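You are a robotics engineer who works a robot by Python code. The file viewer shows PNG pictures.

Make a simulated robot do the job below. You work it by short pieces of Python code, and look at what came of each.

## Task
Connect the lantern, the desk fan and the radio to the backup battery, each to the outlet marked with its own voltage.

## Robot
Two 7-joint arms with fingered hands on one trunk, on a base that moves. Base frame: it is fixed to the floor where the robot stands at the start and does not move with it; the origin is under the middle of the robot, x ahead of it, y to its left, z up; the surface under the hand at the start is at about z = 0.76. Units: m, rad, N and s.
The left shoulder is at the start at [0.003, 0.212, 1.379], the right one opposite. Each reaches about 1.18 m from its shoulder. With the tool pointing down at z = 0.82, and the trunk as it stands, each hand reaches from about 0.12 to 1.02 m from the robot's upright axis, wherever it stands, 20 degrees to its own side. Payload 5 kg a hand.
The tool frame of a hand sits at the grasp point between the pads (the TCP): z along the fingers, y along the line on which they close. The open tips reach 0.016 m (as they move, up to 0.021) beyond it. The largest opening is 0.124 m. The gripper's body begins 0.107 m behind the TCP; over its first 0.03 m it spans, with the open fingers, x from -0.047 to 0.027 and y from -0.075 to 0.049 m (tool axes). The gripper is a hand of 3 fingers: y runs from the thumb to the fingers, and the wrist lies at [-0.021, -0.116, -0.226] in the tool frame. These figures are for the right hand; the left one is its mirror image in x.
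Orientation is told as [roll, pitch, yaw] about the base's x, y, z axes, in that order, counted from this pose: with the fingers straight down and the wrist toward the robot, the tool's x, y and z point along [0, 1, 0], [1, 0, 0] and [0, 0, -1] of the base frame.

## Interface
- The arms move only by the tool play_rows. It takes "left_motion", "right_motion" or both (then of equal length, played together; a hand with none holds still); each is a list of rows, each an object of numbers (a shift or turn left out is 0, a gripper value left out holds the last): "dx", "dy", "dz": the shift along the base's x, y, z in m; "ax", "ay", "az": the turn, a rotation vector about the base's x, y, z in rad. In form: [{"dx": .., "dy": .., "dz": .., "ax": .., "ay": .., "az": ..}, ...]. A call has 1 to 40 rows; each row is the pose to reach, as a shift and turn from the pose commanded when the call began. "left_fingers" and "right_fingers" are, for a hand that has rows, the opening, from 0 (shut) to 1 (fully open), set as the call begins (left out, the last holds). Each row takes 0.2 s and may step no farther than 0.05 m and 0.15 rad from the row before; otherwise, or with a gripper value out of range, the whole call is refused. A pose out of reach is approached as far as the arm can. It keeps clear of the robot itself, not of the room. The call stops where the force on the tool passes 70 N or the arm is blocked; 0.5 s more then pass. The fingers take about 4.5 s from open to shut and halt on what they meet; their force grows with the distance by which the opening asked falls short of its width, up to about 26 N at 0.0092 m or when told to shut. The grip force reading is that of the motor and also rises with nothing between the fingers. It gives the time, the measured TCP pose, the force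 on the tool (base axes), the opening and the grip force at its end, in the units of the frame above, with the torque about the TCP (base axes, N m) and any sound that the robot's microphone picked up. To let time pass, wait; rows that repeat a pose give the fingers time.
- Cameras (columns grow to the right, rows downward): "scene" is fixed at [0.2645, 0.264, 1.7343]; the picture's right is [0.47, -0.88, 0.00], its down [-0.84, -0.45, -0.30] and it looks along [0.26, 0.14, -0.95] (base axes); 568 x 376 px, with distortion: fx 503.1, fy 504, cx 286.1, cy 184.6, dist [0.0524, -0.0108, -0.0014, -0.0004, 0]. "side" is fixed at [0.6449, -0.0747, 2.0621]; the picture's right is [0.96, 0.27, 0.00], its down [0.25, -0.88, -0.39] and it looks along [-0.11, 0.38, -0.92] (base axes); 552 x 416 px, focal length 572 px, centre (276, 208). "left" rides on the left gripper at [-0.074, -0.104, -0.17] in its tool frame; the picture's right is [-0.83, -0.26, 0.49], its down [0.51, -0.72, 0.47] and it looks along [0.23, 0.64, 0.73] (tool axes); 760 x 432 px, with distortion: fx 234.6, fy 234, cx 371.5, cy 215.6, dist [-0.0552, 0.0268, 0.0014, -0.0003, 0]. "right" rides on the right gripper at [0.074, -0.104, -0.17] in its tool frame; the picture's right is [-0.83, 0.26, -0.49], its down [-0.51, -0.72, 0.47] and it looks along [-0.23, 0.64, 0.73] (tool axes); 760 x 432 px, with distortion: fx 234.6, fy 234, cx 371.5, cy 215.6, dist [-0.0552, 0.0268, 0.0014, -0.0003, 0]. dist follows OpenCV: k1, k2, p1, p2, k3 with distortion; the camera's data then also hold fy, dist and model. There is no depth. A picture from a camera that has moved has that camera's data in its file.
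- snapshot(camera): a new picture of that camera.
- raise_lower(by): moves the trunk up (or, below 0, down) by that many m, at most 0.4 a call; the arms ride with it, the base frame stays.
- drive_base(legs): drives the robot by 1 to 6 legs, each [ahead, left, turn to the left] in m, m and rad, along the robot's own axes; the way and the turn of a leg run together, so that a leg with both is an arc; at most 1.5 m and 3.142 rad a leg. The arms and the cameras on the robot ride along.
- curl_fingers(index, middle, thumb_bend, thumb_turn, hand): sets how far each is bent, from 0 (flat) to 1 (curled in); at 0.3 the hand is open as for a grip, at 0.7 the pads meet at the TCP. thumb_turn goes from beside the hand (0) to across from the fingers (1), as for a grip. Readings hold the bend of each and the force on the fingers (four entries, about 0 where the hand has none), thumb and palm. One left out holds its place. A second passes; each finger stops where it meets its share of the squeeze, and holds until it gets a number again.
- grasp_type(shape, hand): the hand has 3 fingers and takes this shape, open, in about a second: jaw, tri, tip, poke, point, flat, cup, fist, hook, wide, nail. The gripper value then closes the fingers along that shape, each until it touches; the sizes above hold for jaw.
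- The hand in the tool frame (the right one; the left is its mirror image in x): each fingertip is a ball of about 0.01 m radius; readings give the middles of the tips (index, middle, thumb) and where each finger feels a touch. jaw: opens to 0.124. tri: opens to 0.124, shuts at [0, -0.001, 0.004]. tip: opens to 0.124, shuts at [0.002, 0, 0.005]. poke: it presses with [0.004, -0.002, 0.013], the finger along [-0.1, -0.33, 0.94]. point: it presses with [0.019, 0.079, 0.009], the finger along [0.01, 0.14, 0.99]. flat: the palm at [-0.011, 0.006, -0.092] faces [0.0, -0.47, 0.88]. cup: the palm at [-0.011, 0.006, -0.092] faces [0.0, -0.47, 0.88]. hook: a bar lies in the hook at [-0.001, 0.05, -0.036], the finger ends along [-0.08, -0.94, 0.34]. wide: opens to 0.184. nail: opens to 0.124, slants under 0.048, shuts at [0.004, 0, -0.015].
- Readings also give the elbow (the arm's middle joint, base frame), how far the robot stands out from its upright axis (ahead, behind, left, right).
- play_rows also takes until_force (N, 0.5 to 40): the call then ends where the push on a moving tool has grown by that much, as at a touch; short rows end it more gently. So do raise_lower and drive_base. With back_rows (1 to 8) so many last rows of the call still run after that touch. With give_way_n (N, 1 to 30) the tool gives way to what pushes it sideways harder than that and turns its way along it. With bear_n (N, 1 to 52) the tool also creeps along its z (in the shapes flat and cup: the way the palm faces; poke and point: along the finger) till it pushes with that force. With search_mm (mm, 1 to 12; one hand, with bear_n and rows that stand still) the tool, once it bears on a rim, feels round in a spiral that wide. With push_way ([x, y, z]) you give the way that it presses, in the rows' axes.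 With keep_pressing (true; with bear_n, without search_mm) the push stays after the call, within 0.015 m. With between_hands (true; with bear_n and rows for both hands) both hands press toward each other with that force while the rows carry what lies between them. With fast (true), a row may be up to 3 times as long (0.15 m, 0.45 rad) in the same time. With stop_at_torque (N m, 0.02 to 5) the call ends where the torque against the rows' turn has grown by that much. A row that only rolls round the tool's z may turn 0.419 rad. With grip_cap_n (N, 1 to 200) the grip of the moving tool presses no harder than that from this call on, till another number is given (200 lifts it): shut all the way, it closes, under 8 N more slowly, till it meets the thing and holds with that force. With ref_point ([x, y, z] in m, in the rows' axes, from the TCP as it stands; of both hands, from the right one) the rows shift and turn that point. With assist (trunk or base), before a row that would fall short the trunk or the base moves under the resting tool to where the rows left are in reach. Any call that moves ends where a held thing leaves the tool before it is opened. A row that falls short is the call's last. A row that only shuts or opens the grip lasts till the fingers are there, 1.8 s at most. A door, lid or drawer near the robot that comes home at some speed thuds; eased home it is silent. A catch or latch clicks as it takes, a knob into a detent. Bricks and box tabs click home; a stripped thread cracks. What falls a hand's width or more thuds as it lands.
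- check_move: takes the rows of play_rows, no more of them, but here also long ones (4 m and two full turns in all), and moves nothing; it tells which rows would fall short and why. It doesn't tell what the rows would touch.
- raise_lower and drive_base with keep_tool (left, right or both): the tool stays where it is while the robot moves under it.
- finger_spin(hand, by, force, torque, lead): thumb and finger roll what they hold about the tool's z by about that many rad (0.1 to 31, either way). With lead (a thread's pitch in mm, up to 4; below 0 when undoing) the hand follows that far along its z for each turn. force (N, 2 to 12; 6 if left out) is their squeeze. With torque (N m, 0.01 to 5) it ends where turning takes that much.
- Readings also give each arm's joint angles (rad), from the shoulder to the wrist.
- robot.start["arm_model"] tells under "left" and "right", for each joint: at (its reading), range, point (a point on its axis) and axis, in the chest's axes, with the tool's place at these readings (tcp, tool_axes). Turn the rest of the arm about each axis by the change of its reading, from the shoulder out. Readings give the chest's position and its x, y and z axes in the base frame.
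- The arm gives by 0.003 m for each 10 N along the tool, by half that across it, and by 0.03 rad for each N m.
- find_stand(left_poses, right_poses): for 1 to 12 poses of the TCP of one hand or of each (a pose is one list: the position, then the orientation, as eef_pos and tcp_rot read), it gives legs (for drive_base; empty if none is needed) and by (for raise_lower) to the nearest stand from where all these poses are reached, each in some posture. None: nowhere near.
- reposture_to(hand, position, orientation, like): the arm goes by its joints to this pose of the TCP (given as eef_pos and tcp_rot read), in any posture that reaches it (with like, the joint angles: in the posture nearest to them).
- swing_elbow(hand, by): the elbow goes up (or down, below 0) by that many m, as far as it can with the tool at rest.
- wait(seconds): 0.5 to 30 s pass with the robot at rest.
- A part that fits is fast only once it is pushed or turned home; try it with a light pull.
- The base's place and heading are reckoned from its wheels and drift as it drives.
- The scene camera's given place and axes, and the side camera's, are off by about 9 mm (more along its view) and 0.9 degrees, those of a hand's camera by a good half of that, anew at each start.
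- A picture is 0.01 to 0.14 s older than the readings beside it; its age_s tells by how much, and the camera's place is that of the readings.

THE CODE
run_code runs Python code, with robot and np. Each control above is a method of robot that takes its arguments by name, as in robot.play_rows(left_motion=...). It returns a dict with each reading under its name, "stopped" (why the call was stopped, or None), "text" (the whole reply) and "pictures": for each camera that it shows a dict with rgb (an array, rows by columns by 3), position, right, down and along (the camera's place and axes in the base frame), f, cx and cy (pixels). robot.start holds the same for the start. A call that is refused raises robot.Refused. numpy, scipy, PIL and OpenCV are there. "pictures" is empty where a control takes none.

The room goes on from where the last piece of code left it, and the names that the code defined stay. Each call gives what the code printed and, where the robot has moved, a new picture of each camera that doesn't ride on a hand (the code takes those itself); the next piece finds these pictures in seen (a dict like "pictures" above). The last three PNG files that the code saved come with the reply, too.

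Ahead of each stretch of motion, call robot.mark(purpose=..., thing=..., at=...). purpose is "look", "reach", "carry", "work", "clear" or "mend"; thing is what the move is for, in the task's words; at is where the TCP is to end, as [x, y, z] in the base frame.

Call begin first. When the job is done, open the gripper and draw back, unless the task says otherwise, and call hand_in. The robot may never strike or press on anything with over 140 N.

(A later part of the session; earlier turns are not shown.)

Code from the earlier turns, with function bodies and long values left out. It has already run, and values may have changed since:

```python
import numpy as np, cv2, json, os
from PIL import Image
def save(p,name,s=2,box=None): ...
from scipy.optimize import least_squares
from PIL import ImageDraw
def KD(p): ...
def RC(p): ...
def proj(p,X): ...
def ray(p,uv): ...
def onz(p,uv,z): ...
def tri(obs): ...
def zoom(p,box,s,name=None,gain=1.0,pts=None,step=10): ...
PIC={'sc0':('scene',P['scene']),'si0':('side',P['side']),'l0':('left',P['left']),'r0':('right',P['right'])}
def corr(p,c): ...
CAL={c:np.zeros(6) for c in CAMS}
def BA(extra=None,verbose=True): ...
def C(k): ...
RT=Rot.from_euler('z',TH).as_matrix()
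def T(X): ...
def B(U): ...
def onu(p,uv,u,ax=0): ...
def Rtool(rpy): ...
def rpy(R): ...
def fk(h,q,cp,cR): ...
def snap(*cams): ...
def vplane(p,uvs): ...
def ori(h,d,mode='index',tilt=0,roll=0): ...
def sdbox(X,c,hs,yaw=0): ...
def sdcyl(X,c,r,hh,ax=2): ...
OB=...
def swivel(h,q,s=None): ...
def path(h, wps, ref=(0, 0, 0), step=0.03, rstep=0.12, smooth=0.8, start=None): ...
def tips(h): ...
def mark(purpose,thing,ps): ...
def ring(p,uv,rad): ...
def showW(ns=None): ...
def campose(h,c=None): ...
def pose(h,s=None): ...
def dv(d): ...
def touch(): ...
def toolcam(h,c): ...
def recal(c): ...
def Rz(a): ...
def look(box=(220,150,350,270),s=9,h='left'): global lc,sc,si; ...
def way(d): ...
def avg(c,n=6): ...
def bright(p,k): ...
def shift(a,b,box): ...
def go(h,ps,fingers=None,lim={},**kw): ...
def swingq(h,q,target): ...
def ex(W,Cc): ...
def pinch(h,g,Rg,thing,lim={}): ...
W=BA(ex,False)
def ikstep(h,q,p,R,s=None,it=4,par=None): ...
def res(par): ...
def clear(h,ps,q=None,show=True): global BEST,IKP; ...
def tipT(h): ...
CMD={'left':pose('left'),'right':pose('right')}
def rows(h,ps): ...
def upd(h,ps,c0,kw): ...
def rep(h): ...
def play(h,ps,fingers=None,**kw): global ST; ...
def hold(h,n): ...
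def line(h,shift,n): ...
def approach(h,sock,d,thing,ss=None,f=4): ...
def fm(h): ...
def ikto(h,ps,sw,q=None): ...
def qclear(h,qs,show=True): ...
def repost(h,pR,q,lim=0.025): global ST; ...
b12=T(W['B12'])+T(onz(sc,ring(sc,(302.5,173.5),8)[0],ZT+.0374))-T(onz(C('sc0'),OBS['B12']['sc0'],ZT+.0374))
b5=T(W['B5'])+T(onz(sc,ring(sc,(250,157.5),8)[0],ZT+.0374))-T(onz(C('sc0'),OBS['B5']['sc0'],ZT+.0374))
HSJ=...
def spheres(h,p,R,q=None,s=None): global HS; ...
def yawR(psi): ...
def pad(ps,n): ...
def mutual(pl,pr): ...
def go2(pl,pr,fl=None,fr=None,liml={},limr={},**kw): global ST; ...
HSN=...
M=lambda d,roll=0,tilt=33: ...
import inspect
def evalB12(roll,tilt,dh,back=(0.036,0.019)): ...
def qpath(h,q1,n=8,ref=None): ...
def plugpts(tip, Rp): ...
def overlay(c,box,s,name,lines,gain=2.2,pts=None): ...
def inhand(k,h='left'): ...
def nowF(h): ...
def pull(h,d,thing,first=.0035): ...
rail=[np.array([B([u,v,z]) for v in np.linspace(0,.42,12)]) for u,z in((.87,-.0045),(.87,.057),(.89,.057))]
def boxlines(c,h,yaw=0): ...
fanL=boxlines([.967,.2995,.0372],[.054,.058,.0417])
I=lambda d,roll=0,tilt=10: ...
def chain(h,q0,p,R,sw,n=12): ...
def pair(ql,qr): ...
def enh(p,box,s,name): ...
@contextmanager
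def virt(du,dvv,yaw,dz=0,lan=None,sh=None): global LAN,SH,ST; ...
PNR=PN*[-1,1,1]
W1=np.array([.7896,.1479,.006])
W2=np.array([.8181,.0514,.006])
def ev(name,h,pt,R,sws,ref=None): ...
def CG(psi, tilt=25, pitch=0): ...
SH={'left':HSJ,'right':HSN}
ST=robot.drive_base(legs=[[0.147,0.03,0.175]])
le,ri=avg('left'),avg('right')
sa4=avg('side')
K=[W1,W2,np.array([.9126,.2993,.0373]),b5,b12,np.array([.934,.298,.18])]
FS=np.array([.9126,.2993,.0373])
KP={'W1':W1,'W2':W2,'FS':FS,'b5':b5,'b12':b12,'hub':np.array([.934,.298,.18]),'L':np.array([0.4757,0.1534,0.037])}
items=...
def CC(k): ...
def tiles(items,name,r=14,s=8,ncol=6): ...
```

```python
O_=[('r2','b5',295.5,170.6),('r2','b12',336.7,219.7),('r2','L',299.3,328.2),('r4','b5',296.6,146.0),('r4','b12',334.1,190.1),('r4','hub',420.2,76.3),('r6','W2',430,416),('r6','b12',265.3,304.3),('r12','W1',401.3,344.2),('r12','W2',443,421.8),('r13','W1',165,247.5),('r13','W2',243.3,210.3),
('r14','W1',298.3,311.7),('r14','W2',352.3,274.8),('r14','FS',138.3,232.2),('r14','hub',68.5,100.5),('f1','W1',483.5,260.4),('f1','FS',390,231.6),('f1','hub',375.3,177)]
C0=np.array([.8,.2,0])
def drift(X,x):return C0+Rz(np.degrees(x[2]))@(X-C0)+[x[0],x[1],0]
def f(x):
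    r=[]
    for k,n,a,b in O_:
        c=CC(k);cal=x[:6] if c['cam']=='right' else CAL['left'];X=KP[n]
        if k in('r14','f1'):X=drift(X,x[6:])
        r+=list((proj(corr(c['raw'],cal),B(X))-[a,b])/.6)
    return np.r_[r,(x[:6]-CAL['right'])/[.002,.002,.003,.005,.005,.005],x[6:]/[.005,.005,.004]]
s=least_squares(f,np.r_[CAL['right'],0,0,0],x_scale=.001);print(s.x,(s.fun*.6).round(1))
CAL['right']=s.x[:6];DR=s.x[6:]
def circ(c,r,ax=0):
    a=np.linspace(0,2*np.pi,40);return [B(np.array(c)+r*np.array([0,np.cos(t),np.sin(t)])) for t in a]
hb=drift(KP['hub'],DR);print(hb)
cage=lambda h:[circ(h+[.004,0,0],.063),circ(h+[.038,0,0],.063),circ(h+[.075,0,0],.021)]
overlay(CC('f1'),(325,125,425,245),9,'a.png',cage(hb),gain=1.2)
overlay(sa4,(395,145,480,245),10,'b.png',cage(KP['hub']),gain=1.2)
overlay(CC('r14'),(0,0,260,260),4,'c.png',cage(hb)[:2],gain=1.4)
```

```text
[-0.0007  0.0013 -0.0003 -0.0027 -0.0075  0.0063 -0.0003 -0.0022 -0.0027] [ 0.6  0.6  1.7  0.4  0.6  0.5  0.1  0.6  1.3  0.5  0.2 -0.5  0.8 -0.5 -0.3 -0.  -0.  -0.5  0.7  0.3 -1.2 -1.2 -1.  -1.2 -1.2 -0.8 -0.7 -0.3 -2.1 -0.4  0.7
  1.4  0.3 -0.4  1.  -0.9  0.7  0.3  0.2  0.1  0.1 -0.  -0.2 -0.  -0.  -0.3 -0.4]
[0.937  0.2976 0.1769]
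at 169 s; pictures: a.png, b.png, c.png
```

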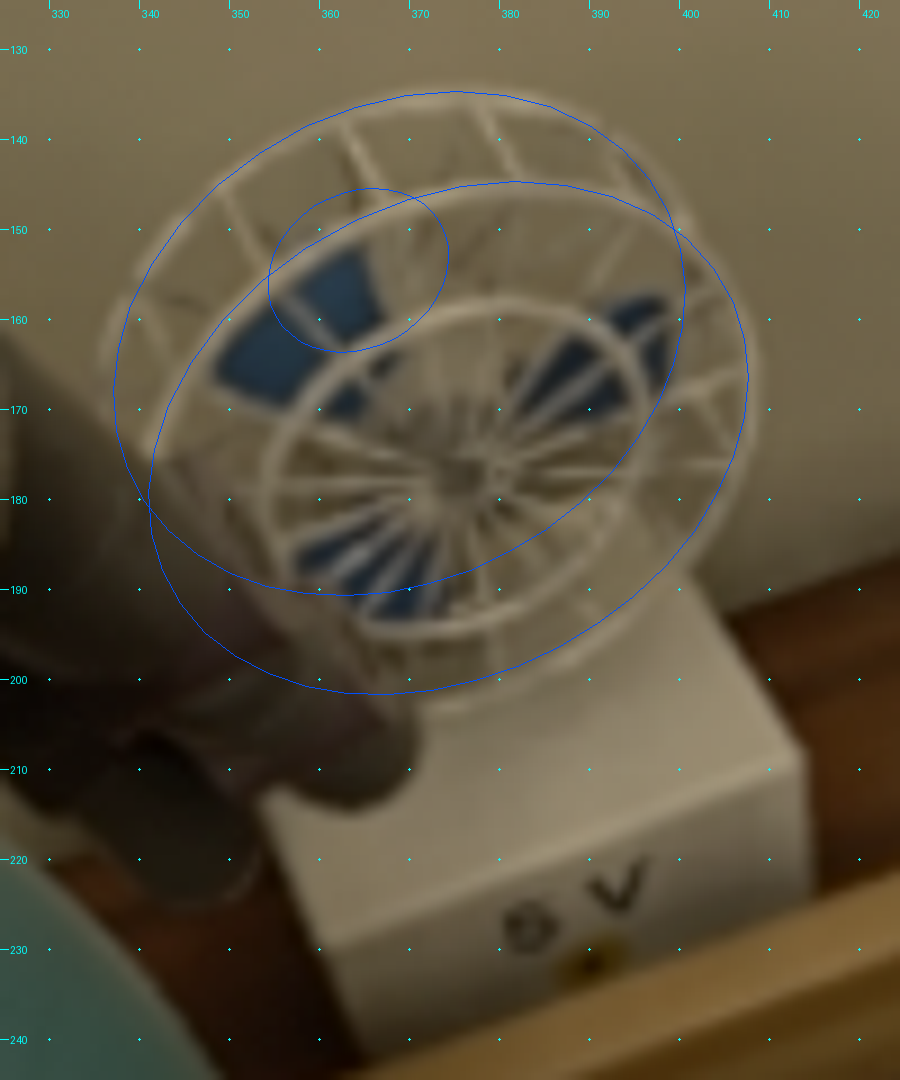

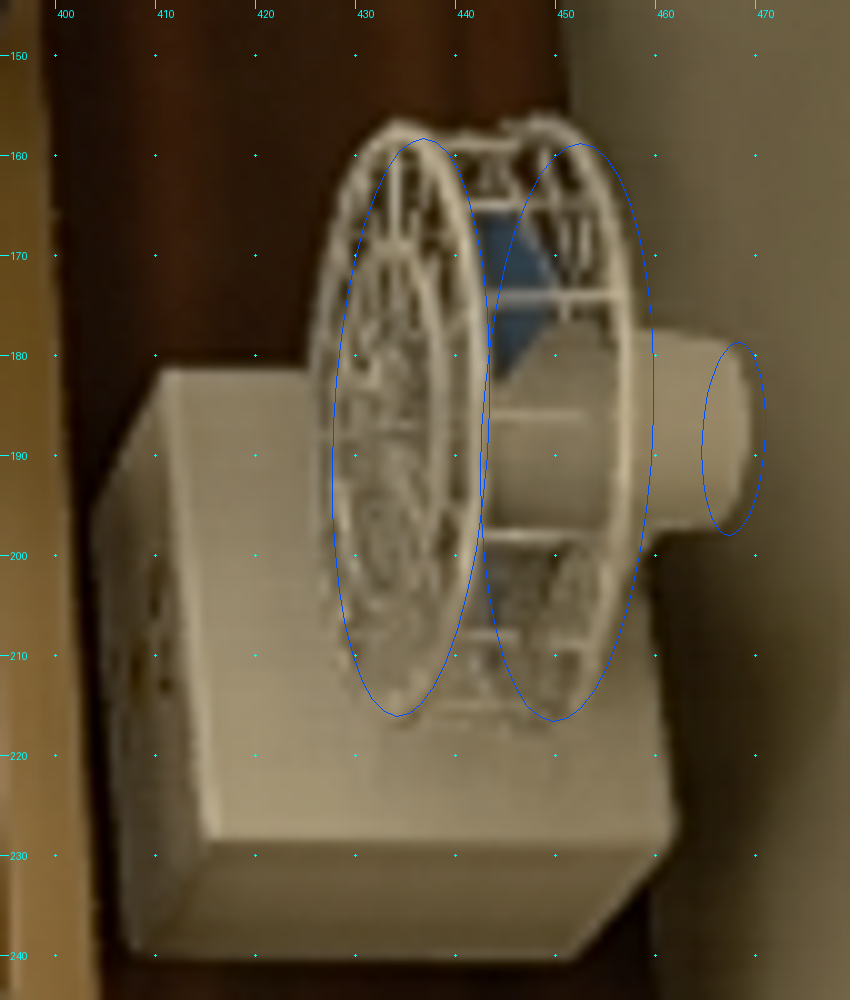

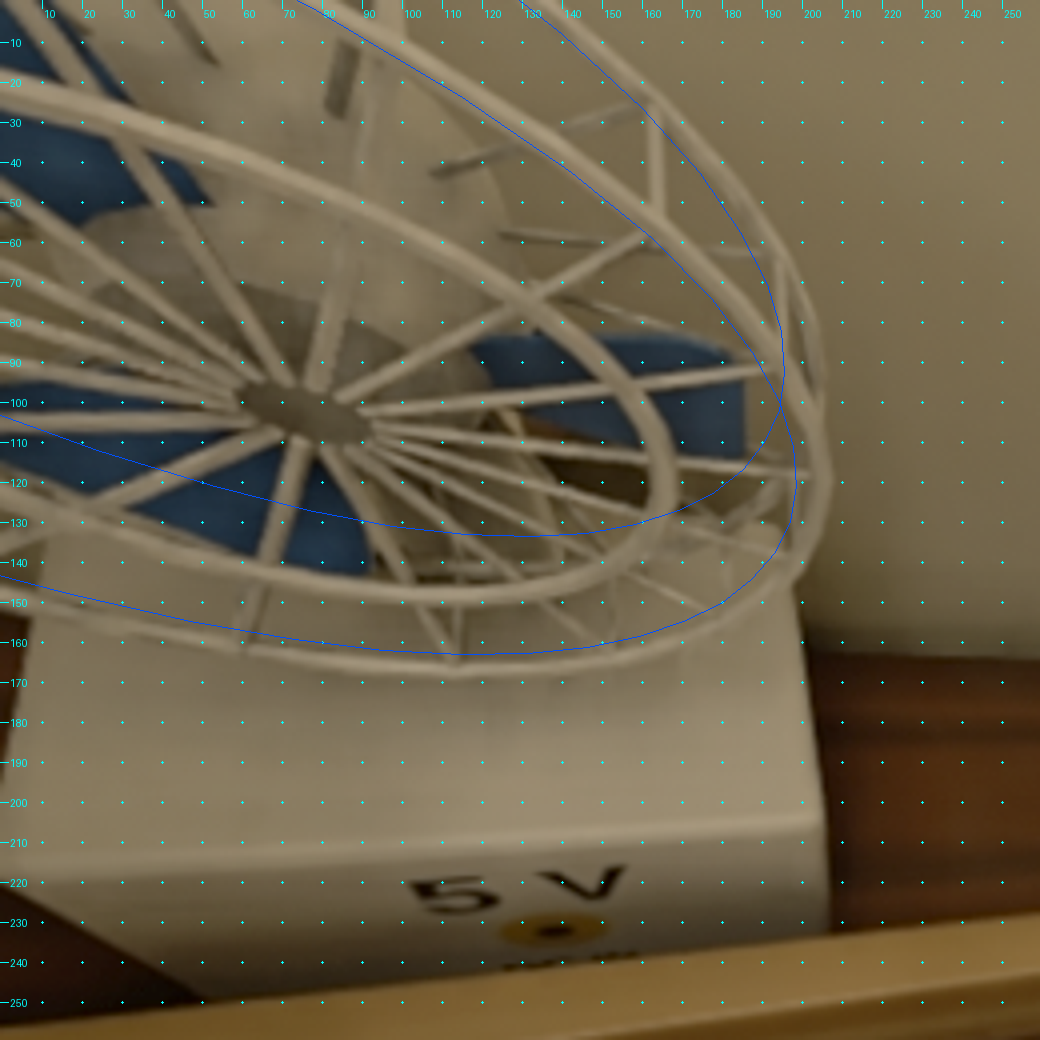

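```python
w1=drift(W1,DR);w2=drift(W2,DR)
dW1=np.degrees(np.arctan2(*(T(W['W1t'])-T(W['W1']))[[1,0]]));dW2=np.degrees(np.arctan2(*(T(W['W2t'])-T(W['W2']))[[1,0]]));print(dW1,dW2)
IR=lambda d,roll=0,tilt=5:ori('right',d,'index',tilt=tilt,roll=roll)
RW=IR(14)
pr=path('right',[(w1-.003*dv(15)+[.012,-.015,.10],IR(20)),(w1-.003*dv(15)+[.004,-.002,.032],RW)],ref=PNR,start=CMD['right'],step=.02,rstep=.07)
GF=np.array([.954,.298,.2265]);RF=CG(2,18)
pl=path('left',[((0.80,0.335,0.30),CG(0,20)),(GF+[-.01,.012,.06],RF),(GF+[0,.008,.03],RF)],start=CMD['left'],step=.035)
pl=[CMD['left']]*3+pl
HSJ5=[(n,(p[0],p[1]*{'itip':.6,'mtip':.6,'ttip':.6,'idip':.7,'mdip':.7,'tip':.72,'ipip':.85,'mpip':.85,'tmcp':.85}.get(n,1),p[2]),r) for n,p,r in HSJ]
OB['back']=lambda X:1.047-X[:,0]
clear('left',pl);clear('right',pr);n=max(len(pl),len(pr));mutual(pad(pl,n),pad(pr,n))
```

```text
15.048199218883136 14.73740885030267
12 rows {'back': (0.011, 'mtip', 11), 'fan': (0.025, 'mtip', 9), 'other': (0.058, 'fore0.5', 11)} q [ 0.67  0.33  0.14  1.57  0.52 -1.51  0.14] sw 12 [0.4513 0.3519 0.2465] j6min -1.75
12 rows {'back': (0.011, 'mtip', 11), 'fan': (0.025, 'mtip', 9), 'other': (0.061, 'tip', 6)} q [ 0.66  0.44  0.02  1.57  0.62 -1.44  0.24] sw 21 [0.4418 0.3999 0.2606] j6min -1.75
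12 rows {'table': (0.024, 'itip', 11), 'bat': (0.016, 'tb', 11), 'lan': (0.027, 'fore0.2', 11), 'rail': (0.054, 'ipip', 10), 'other': (0.055, 'cam', 7)} q [ 0.89 -0.15 -1.25  1.09  0.15 -1.93  2.31] sw 45 [ 0.4803 -0.1261  0.2857] j6min -2.01
12 rows {'table': (0.024, 'itip', 11), 'bat': (0.016, 'tb', 11), 'lan': (0.015, 'fore0.2', 11), 'rail': (0.054, 'ipip', 10), 'other': (0.055, 'cam', 7)} q [ 0.85 -0.17 -1.18  1.09  0.06 -1.94  2.26] sw 39 [ 0.4669 -0.1182  0.2741] j6min -2.02
mutual (0.035, 'ttip', 'cam', 8)
at 171 s; pictures: none, as the robot has not moved
```

```python
pr=path('right',[(w1-.003*dv(15)+[.010,-.010,.075],IR(17,4))],ref=PNR,start=CMD['right'],step=.015,rstep=.06)
pl=[CMD['left']]*2+path('left',[((0.80,0.335,0.305),CG(0,20)),(GF+[-.012,.014,.065],RF),(GF+[-.003,.011,.042],RF)],start=CMD['left'],step=.033)
mark('reach','white lead\'s plug and desk fan',pr);go2(pl,pr,0.52,0.19);SH['left']=HSJ5
le,ri=avg('left'),avg('right');PIC['f2']=le;PIC['w0']=ri
overlay(le,(250,120,500,370),4,'a.png',cage(hb-[.004,0,0]),gain=1.3)
def lying(c,d):return plugpts(B(c+.0235*dv(d)),RT@Rz(d))
overlay(ri,(280,220,400,340),8,'b.png',lying(w1,15),gain=1.5)
```

```text
11 rows {'back': (0.014, 'mtip', 10), 'fan': (0.029, 'mtip', 9), 'other': (0.06, 'tip', 5)} q [ 0.68  0.33  0.15  1.59  0.52 -1.53  0.14] sw 12 [0.4535 0.3555 0.2496] j6min -1.75
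11 rows {'back': (0.014, 'mtip', 10), 'fan': (0.029, 'mtip', 9), 'other': (0.06, 'tip', 5)} q [ 0.67  0.45  0.03  1.59  0.63 -1.46  0.25] sw 21 [0.4436 0.4028 0.2635] j6min -1.75
11 rows {'table': (0.067, 'ttip', 10), 'bat': (0.029, 'tmcp', 10), 'lan': (0.048, 'fore0.2', 10), 'rail': (0.06, 'idip', 10), 'other': (0.042, 'cam', 7)} q [ 0.94 -0.13 -1.28  1.17  0.14 -2.01  2.26] sw 48 [ 0.4949 -0.1372  0.2989] j6min -2.02
11 rows {'table': (0.067, 'ttip', 10), 'bat': (0.029, 'tmcp', 10), 'lan': (0.034, 'fore0.2', 10), 'rail': (0.06, 'idip', 10), 'other': (0.042, 'cam', 7)} q [ 0.89 -0.15 -1.2   1.17  0.04 -2.02  2.2 ] sw 42 [ 0.4805 -0.1291  0.2851] j6min -2.02
mutual (0.027, 'ttip', 'cam', 7)
left t 173.8 stop  | mid [0.9507 0.302  0.2651] F [-0.8 -0.1 -0.1] open 0.0648 [0.0, 0.0, 0.0, 0.1, 0.0, 0.0]
  q [0.679, 0.33, 0.147, 1.588, 0.52, -1.529, 0.138] sw 11 [0.4532 0.3536 0.249 ]
  err [ 0.     -0.0013 -0.0001] [ 0.0038 -0.     -0.0037]
right t 173.8 stop  | mid [0.7956 0.1368 0.0757] F [ 0.1  0.6 -0.1] open 0.0245 [0.0, 0.0, 0.1, 0.1, 0.1, 0.0]
  q [1.021, -0.115, -1.405, 1.162, 0.309, -1.991, 2.358] sw 57 [ 0.517  -0.1465  0.3244]
  err [-0.0005  0.002  -0.0016] [-0.0008 -0.0039  0.0016]
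at 174 s; pictures: scene, side, a.png, b.png
```

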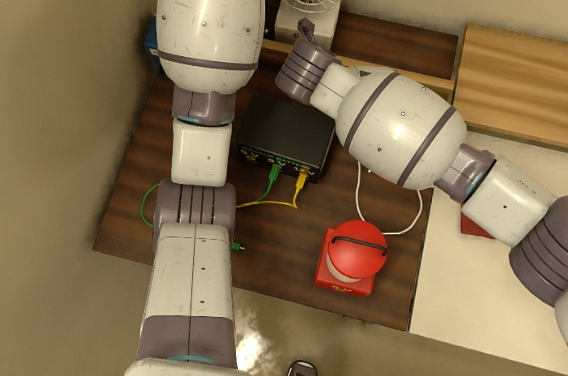

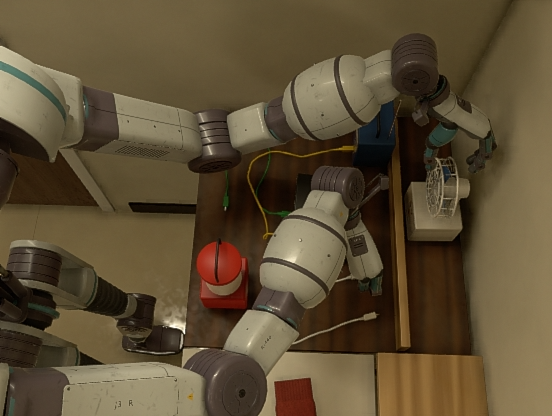

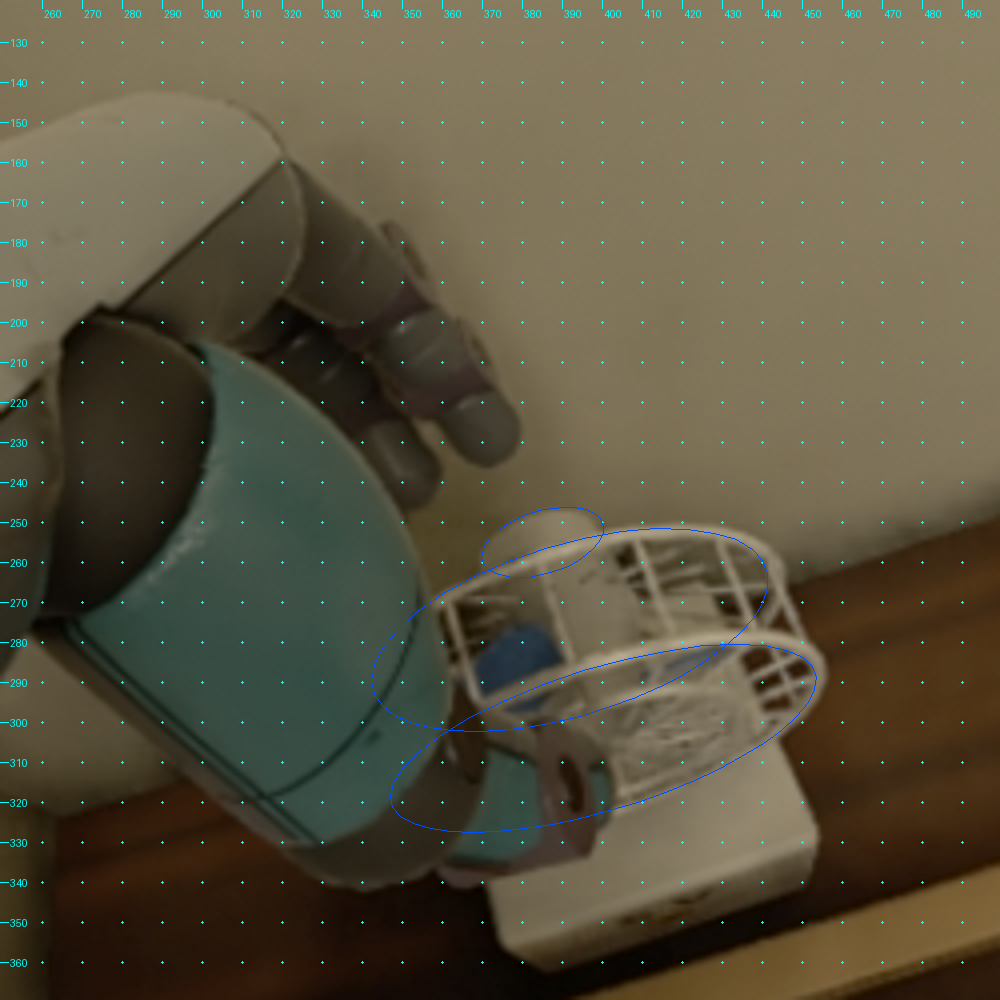

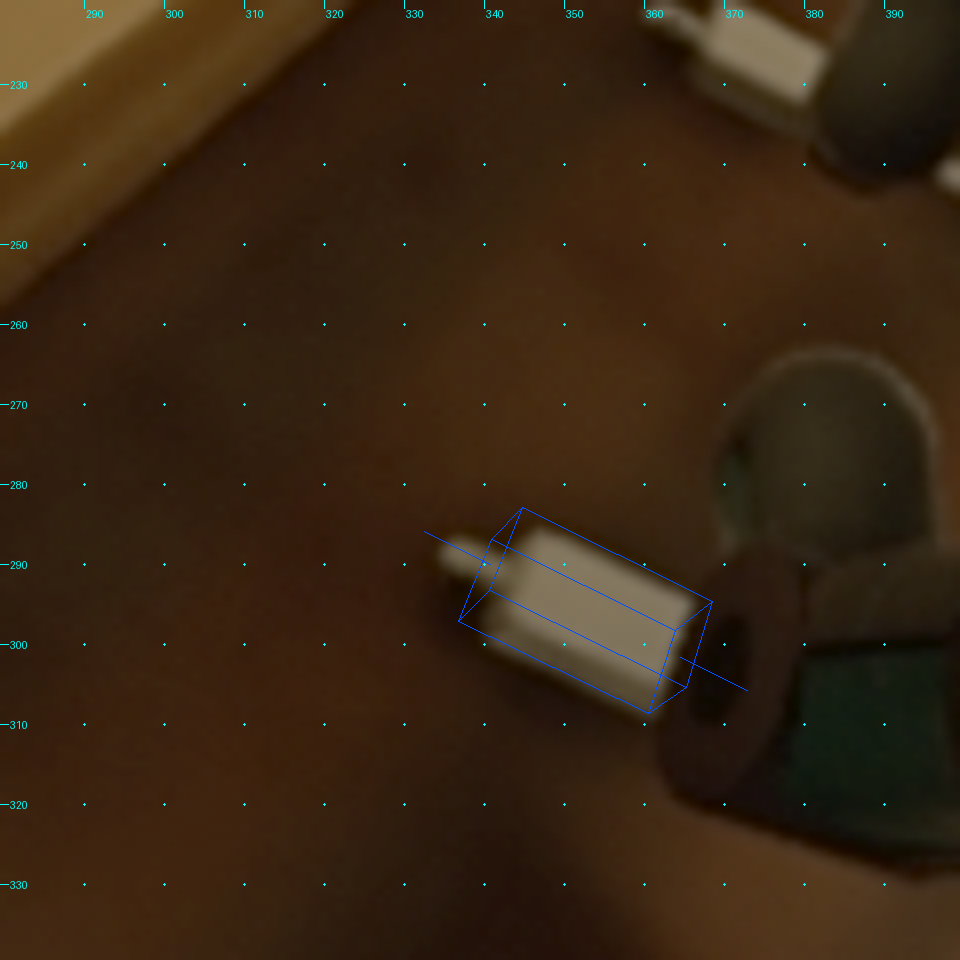

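```python
RW=IR(11);g=w1*[1,1,0]-.0035*dv(15)+.0005*dv(105);PNh=tips('right');print(PNh)
ps=path('right',[(g+[.002,0,.035],RW),(g+[0,0,.017],RW)],ref=PNh,start=CMD['right'],step=.018,rstep=.06,smooth=.5)
pl=path('left',[(GF,RF)],start=CMD['left'],step=.012)
mark('reach','white lead\'s plug and desk fan',ps);go2(pl,ps,liml=dict(fan=-1),limr=dict(table=.003,bat=.006))
ri=avg('right');PIC['w1']=ri;overlay(ri,(330,215,430,305),10,'b.png',lying(w1,15),gain=1.8,pts=[proj(ri,B(g+[0,0,.0075]))])
le=avg('left');PIC['f3']=le;zoom(le,(270,150,470,350),5,'a.png',gain=1.3)
```

```text
[ 0.0039 -0.0008 -0.0158]
5 rows {'back': (0.028, 'ipip', 4), 'fan': (-0.001, 'mtip', 1), 'other': (0.008, 'fore0.3', 4)} q [ 0.64  0.31  0.14  1.55  0.5  -1.46  0.12] sw 11 [0.4408 0.344  0.2363] j6min -1.52
5 rows {'back': (0.028, 'ipip', 4), 'fan': (-0.001, 'mtip', 1), 'other': (0.011, 'fore0.3', 4)} q [ 0.64  0.32  0.12  1.55  0.52 -1.45  0.14] sw 13 [0.4394 0.3511 0.2378] j6min -1.52
5 rows {'table': (0.007, 'itip', 4), 'bat': (0.009, 'tb', 4), 'lan': (0.035, 'fore0.2', 4), 'rail': (0.059, 'ipip', 2), 'other': (0.031, 'wrist', 0)} q [ 0.95 -0.16 -1.37  1.03  0.31 -1.9   2.44] sw 52 [ 0.4956 -0.123   0.3036] j6min -1.98
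5 rows {'table': (0.007, 'itip', 4), 'bat': (0.009, 'tb', 4), 'lan': (0.031, 'fore0.2', 4), 'rail': (0.059, 'ipip', 2), 'other': (0.031, 'wrist', 0)} q [ 0.94 -0.17 -1.34  1.03  0.27 -1.91  2.42] sw 50 [ 0.4908 -0.1211  0.2986] j6min -1.98
mutual (0.029, 'fore0.3', 'wrist', 0)
left t 175.3 stop  | mid [0.954  0.2924 0.2224] F [-0.1 -0.6 -0.1] open 0.0648 [0.0, 0.1, 0.0, 0.0, 0.0, 0.0]
  q [0.641, 0.307, 0.138, 1.555, 0.504, -1.457, 0.122] sw 11 [0.4409 0.344  0.2366]
  err [ 0.0004  0.0001 -0.0008] [ 0.0028 -0.0002 -0.0029]
right t 175.3 stop  | mid [0.7856 0.1462 0.0158] F [-0.   0.3  0.6] open 0.0245 [0.0, 0.1, 0.1, 0.0, 0.0, 0.0]
  q [1.045, -0.15, -1.531, 1.028, 0.513, -1.855, 2.541] sw 64 [ 0.5202 -0.1296  0.3329]
  err [-0.0001  0.0009 -0.0012] [ 0.0022  0.0002 -0.0001]
at 175 s; pictures: scene, side, b.png, a.png
```

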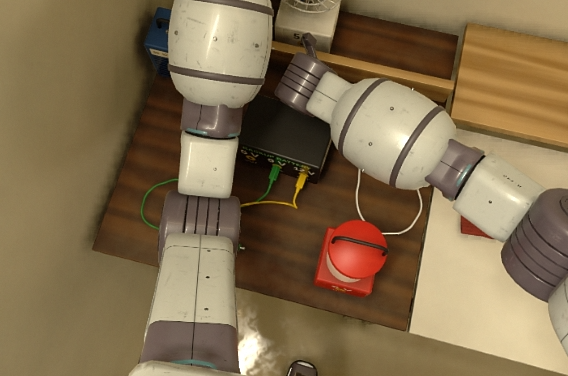

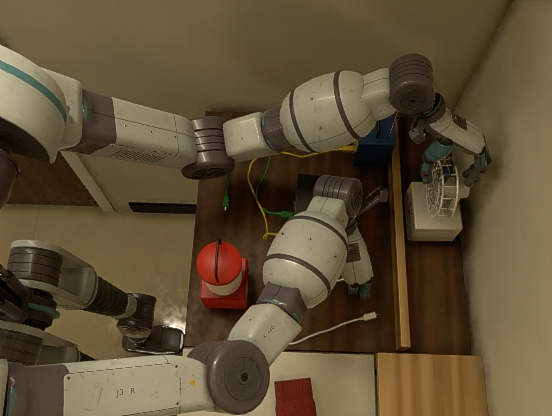

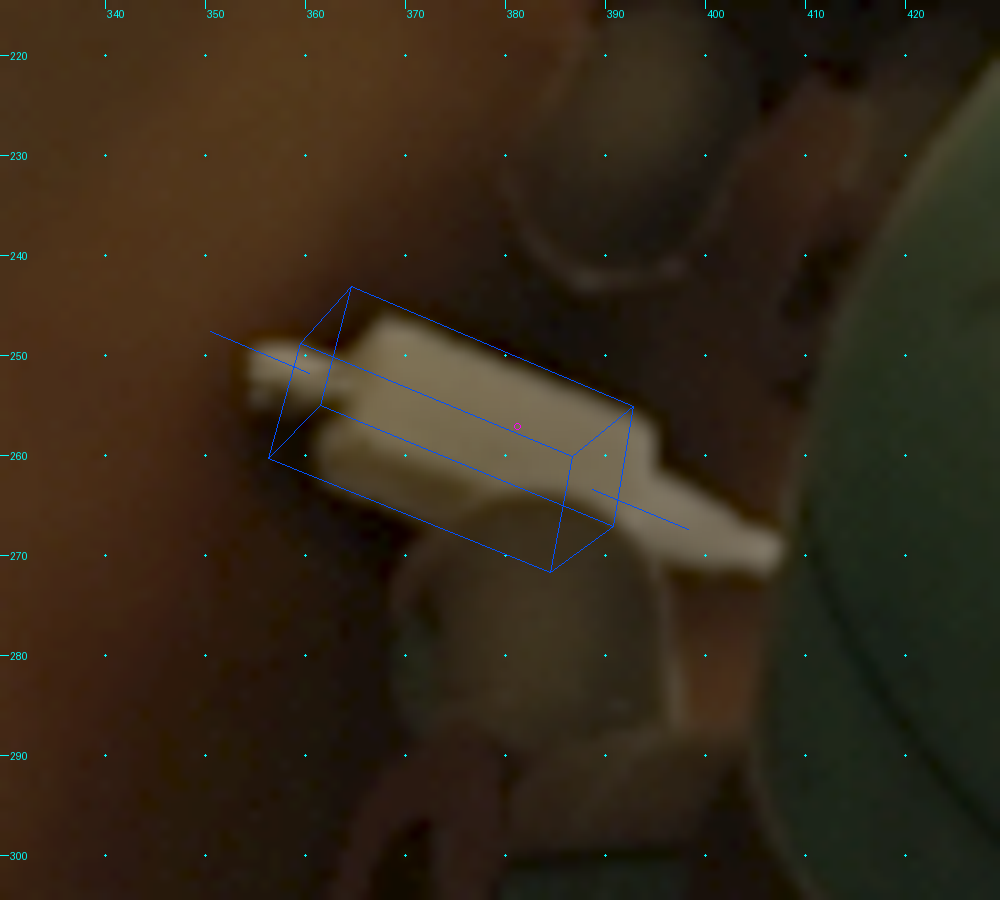

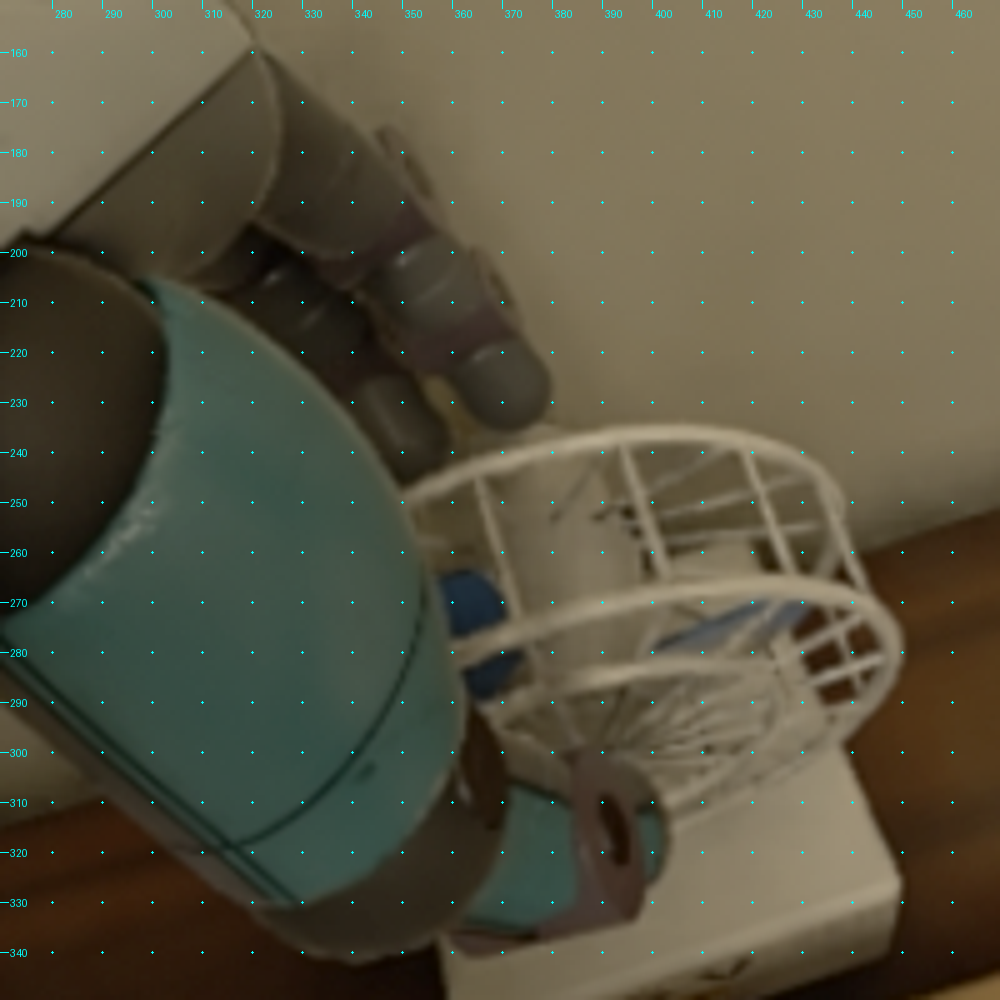

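```python
g=g-.0015*dv(15)+.0004*dv(105)
ok=pinch('right',g,RW,'white lead\'s plug',lim=dict(bat=.004))
ri=avg('right');PIC['w2']=ri;zoom(ri,(330,215,430,305),10,'b.png',gain=1.8)
```

```text
7 rows {'table': (-0.01, 'itip', 6), 'bat': (-0.001, 'palm2', 6), 'lan': (0.048, 'fore0.3', 6), 'rail': (0.063, 'ipip', 0), 'other': (0.035, 'wrist', 0)} q [ 1.03 -0.16 -1.54  1.    0.51 -1.83  2.54] sw 64 [ 0.5155 -0.1243  0.328 ] j6min -1.86
7 rows {'table': (-0.01, 'itip', 6), 'bat': (-0.001, 'palm2', 6), 'lan': (0.046, 'fore0.3', 6), 'rail': (0.063, 'ipip', 0), 'other': (0.035, 'wrist', 0)} q [ 1.02 -0.16 -1.53  1.    0.49 -1.83  2.53] sw 63 [ 0.5138 -0.1241  0.3258] j6min -1.86
Traceback (most recent call last):
  File "code110", line 2, in <module>
    ok=pinch('right',g,RW,'white lead\'s plug',lim=dict(bat=.004))
  File "code38", line 6, in pinch
    mark('reach',thing,ps);go(h,ps,lim=dict(table=-1,**lim),until_force=2.5);touch()
                           ~~^^^^^^^^^^^^^^^^^^^^^^^^^^^^^^^^^^^^^^^^^^^^^^^
  File "code32", line 20, in go
    if v[0]<lim.get(k,{'wall':.03,'other':.02}.get(k,.008)): raise RuntimeError('too near: %s %s'%(k,v))
                                                             ^^^^^^^^^^^^^^^^^^^^^^^^^^^^^^^^^^^^^^^^^^^
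RuntimeError: too near: bat (-0.001, 'palm2', 6)
at 175 s; pictures: none, as the robot has not moved
```

```python
IR=lambda d,roll=0,tilt=3:ori('right',d,'index',tilt=tilt,roll=roll)
RW=IR(11)
ok=pinch('right',g,RW,'white lead\'s plug',lim=dict(bat=-.001))
ri=avg('right');PIC['w2']=ri;zoom(ri,(330,215,430,305),10,'b.png',gain=1.8)
```

```text
7 rows {'table': (-0.01, 'itip', 6), 'bat': (0.001, 'palm2', 6), 'lan': (0.051, 'fore0.3', 6), 'rail': (0.062, 'ipip', 6), 'other': (0.036, 'wrist', 0)} q [ 1.04 -0.17 -1.53  0.97  0.52 -1.84  2.51] sw 64 [ 0.5162 -0.119   0.3306] j6min -1.86
7 rows {'table': (-0.01, 'itip', 6), 'bat': (0.001, 'palm2', 6), 'lan': (0.049, 'fore0.3', 6), 'rail': (0.062, 'ipip', 6), 'other': (0.036, 'wrist', 0)} q [ 1.02 -0.17 -1.51  0.97  0.5  -1.84  2.5 ] sw 62 [ 0.5133 -0.1186  0.3269] j6min -1.87
right t 176.9 stop stopped in row 6 (right hand): the force on the tool changed by as much as  | mid [0.7833 0.1456 0.0057] F [-0.8 -0.3  0.2] open 0.0248 [0.8, 0.0, 0.0, 0.0, 0.0, 0.0]
  q [1.037, -0.166, -1.527, 0.983, 0.518, -1.845, 2.513] sw 64 [ 0.5171 -0.1219  0.331 ]
  err [-0.0005  0.0009  0.0049] [ 0.0001 -0.0045  0.0012]
['right_touch: [[0.0103, 0.0159, -0.0049], -, -]']
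right t 179.0 stop  | mid [0.7841 0.1459 0.0052] F [-0.1 -0.3  3.7] open 0.0094 [8.6, 0.0, 0.0, 0.0, 6.4, 0.0]
  q [1.035, -0.168, -1.527, 0.979, 0.517, -1.843, 2.512] sw 63 [ 0.5163 -0.121   0.3305]
  err [-0.     -0.0008 -0.0003] [ 0.0002 -0.0054  0.0004]
['right_touch: [[0.0036, 0.0075, -0.0105], -, [0.0033, -0.0082, -0.0169]]']
at 179 s; pictures: scene, side, b.png
```

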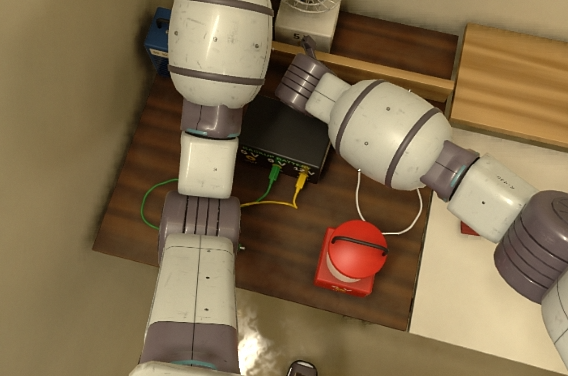

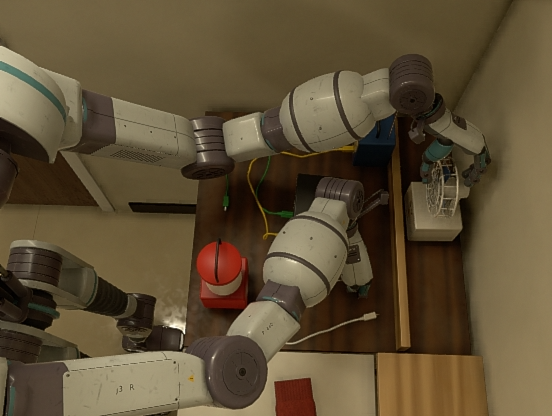

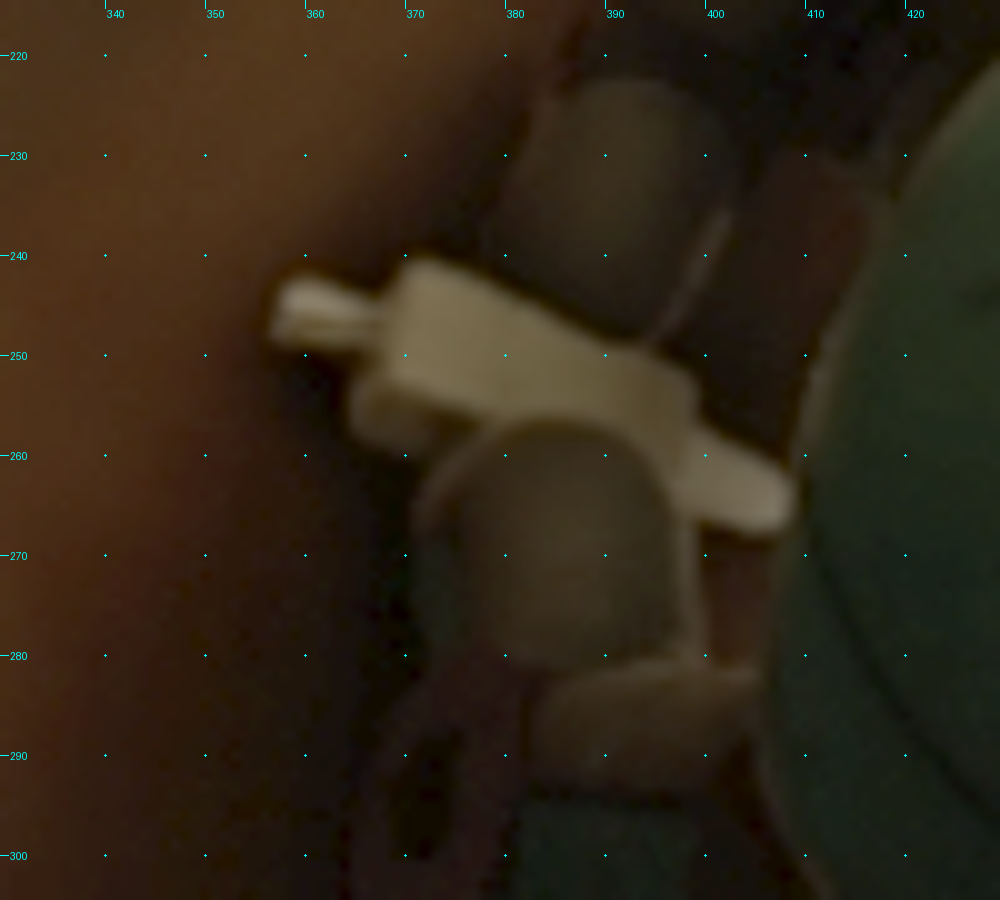

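```python
p,R=campose('right',PIC['w2']);wc=w1-.0027*dv(15)+.0008*dv(105)
TIPR=R.T@(B(wc+.0235*dv(15))-p);RPR=R.T@RT@Rz(15);print(TIPR,RPR[:,0])
t_=T(CMD['right'][0]+CMD['right'][1]@PNR)
ps=line('right',[.001,0,.016],2)
ps+=path('right',[(t_+[.01,-.01,.05],IR(20,2)),((0.815,0.125,0.09),IR(50)),((0.87,0.115,0.105),IR(78))],ref=PNR,start=ps[-1],step=.02,rstep=.11)
mark('carry','white lead\'s plug',ps);go('right',ps,0.0,lim=dict(table=-1,bat=.004),grip_cap_n=16);touch();print(ST['right_finger_force'])
ri=avg('right');PIC['w3']=ri;zoom(ri,(330,215,430,305),10,'b.png',gain=1.8)
ps=hold('left',3);mark('reach','desk fan',ps);play('left',ps,0.1,grip_cap_n=24);touch();fm('left');print(ST['left_fingertips'])
le=avg('left');PIC['f4']=le;zoom(le,(270,150,470,350),5,'a.png',gain=1.3)
```

```text
[ 0.0297 -0.0033 -0.0107] [ 0.9959 -0.0694  0.0575]
15 rows {'table': (0.002, 'itip', 0), 'bat': (0.01, 'palm2', 0), 'lan': (0.056, 'fore0.3', 0), 'rail': (0.031, 'itip', 11), 'other': (0.025, 'wrist', 3)} q [ 1.3   0.17 -1.69  1.41  0.55 -1.26  1.64] sw 84 [ 0.5737 -0.2865  0.429 ] j6min -1.88
15 rows {'table': (0.002, 'itip', 0), 'bat': (0.01, 'palm2', 0), 'lan': (0.056, 'fore0.3', 0), 'rail': (0.031, 'itip', 11), 'other': (0.025, 'wrist', 3)} q [ 1.05  0.15 -1.34  1.41  0.31 -1.37  1.39] sw 61 [ 0.5224 -0.2762  0.3347] j6min -1.90
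right t 182.5 stop  | mid [0.8694 0.1147 0.1051] F [ 0.2  0.3 -0.5] open 0.0067 [13.2, 0.0, 0.0, 0.0, 13.3, 0.1]
  q [1.297, 0.169, -1.682, 1.405, 0.543, -1.26, 1.63] sw 83 [ 0.5727 -0.2867  0.4268]
  err [ 0.0003 -0.001  -0.0003] [-0.0004  0.0027  0.0004]
['right_touch: [[0.0024, 0.005, -0.011], -, [0.0018, -0.0087, -0.0128]]']
15.7
left t 184.7 stop  | mid [0.9532 0.2926 0.2225] F [-0.2 -2.  -0.3] open 0.0276 [14.2, 7.2, 0.0, 0.0, 21.3, 0.0]
  q [0.639, 0.307, 0.138, 1.555, 0.504, -1.456, 0.12] sw 11 [0.4403 0.3439 0.2364]
  err [ 0.0007  0.0001 -0.001 ] [ 0.0025  0.     -0.0037]
['left_touch: [[-0.0079, 0.0148, 0.0049], [0.0154, 0.0148, 0.004], [0.0003, -0.019, 0.0037]]', 'right_touch: [[0.0015, 0.0051, -0.0112], -, [0.0014, -0.0079, -0.0128]]']
tool F,M [-1.818  -0.2574  0.8993] [-0.0018 -0.0439  0.0216]
[[-0.008, 0.022, 0.005], [0.016, 0.0228, 0.004], [-0.0007, -0.0256, 0.0037]]
at 185 s; pictures: scene, side, b.png, a.png
```

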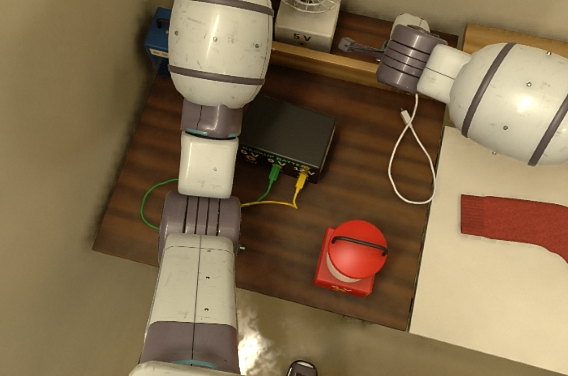

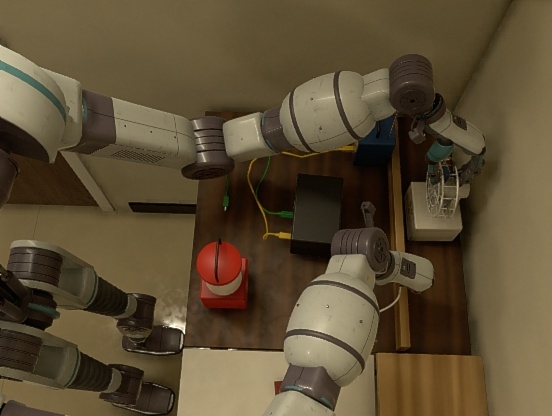

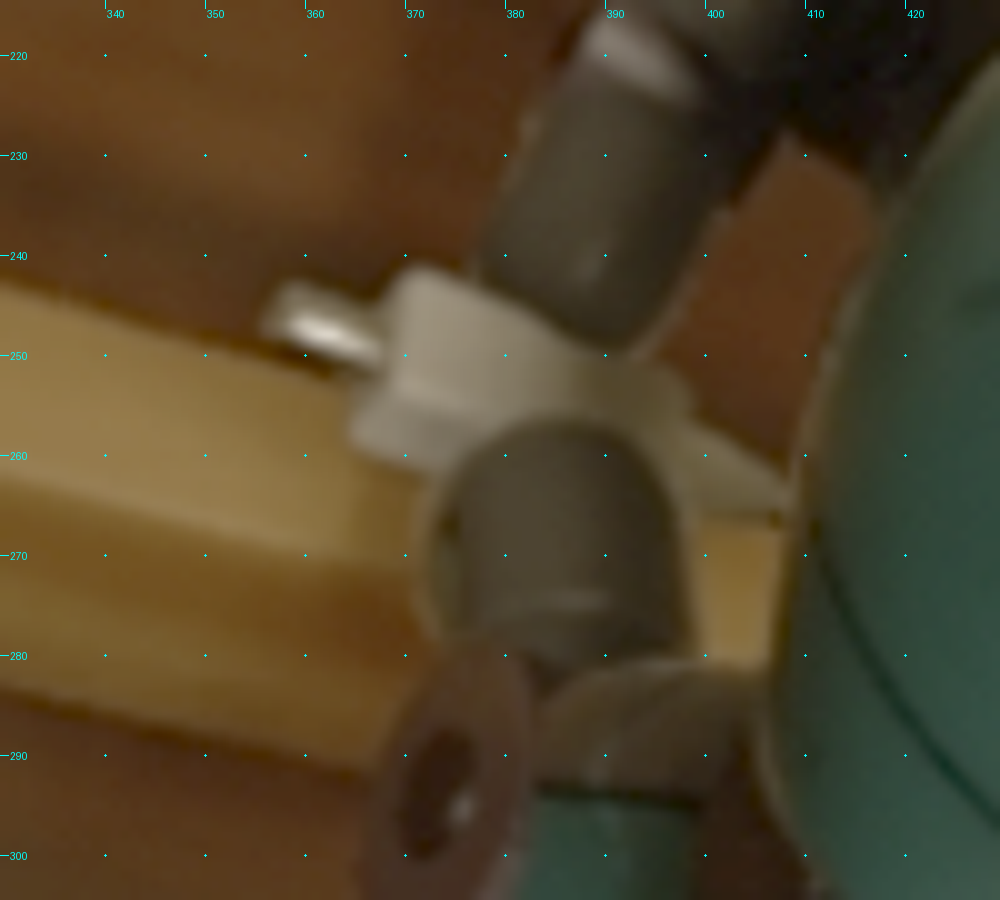

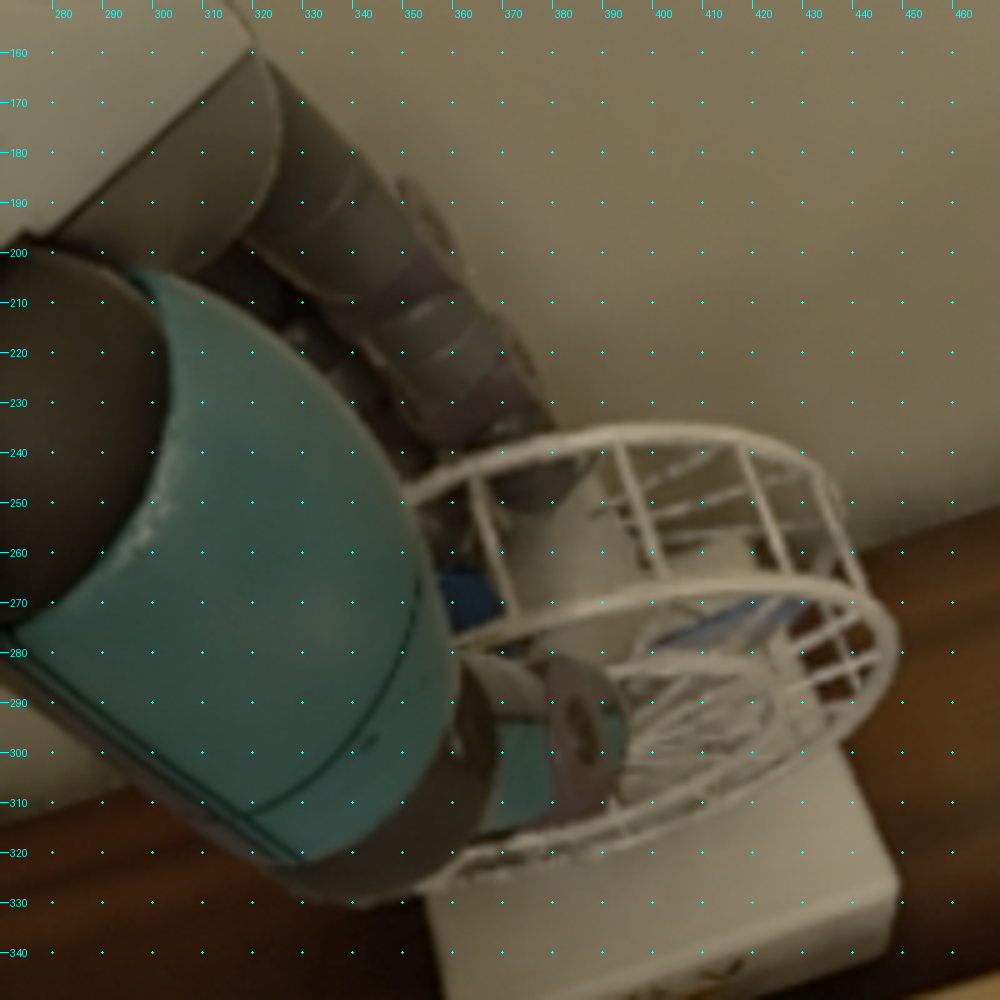

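```python
FC0=drift(np.array([.968,.3005,-.0045]),DR)   # centre of the fan's foot
pF0,RF0=CMD['left'];FREF=RF0.T@(B(FC0)-pF0);RFAN=RF0.T@RT@Rz(2.2)
ps=[(pF0+np.array([0,0,z]),RF0) for z in(.003,.008,.016,.028,.044,.06,.073,.08)]
mark('carry','desk fan',ps);go('left',ps,lim=dict(fan=-1));touch();fm('left')
def fanlines(h=None):
    p,R=h or pose('left');c=p+R@FREF;Rf=R@RFAN;L=[]
    P_=lambda a,b,z:c+Rf@np.array([a*.054,b*.06,z*.084])
    for z in(0,1):L.append([P_(a,b,z) for a,b in((1,1),(1,-1),(-1,-1),(-1,1),(1,1))])
    for a,b in((1,1),(1,-1),(-1,-1),(-1,1)):L.append([P_(a,b,0),P_(a,b,1)])
    return L
le=avg('left');PIC['f5']=le;overlay(le,(270,170,470,370),5,'a.png',fanlines(),gain=1.3)
ri=avg('right');PIC['w4']=ri;overlay(ri,(60,0,460,330),3,'b.png',fanlines(),gain=1.3)
```

```text
8 rows {'back': (0.028, 'ipip', 0), 'fan': (0.001, 'mtip', 0)} q [ 0.73  0.33  0.13  1.61  0.51 -1.59  0.17] sw 11 [0.4716 0.351  0.2633] j6min -1.59
8 rows {'back': (0.028, 'ipip', 0), 'fan': (0.001, 'mtip', 0)} q [ 0.72  0.36  0.1   1.61  0.54 -1.57  0.2 ] sw 14 [0.4686 0.3645 0.2663] j6min -1.57
left t 187.4 stop  | mid [0.9524 0.2924 0.3032] F [ 0.3 -0.1 -9.9] open 0.0265 [13.7, 7.1, 0.0, 0.2, 20.5, 0.0]
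  q [0.726, 0.332, 0.126, 1.611, 0.515, -1.59, 0.178] sw 11 [0.4716 0.3536 0.2628]
  err [-0.0001 -0.0001 -0.0003] [ 0.0037  0.0048 -0.0038]
['left_touch: [[-0.0077, 0.0156, 0.0051], [0.0158, 0.016, 0.0042], [0.0001, -0.0177, 0.004]]', 'right_touch: [[0.0014, 0.0051, -0.011], -, [0.0017, -0.008, -0.013]]']
tool F,M [2.9383 0.3338 9.4528] [ 0.0898 -0.014  -0.0392]
at 187 s; pictures: scene, side, a.png, b.png
```

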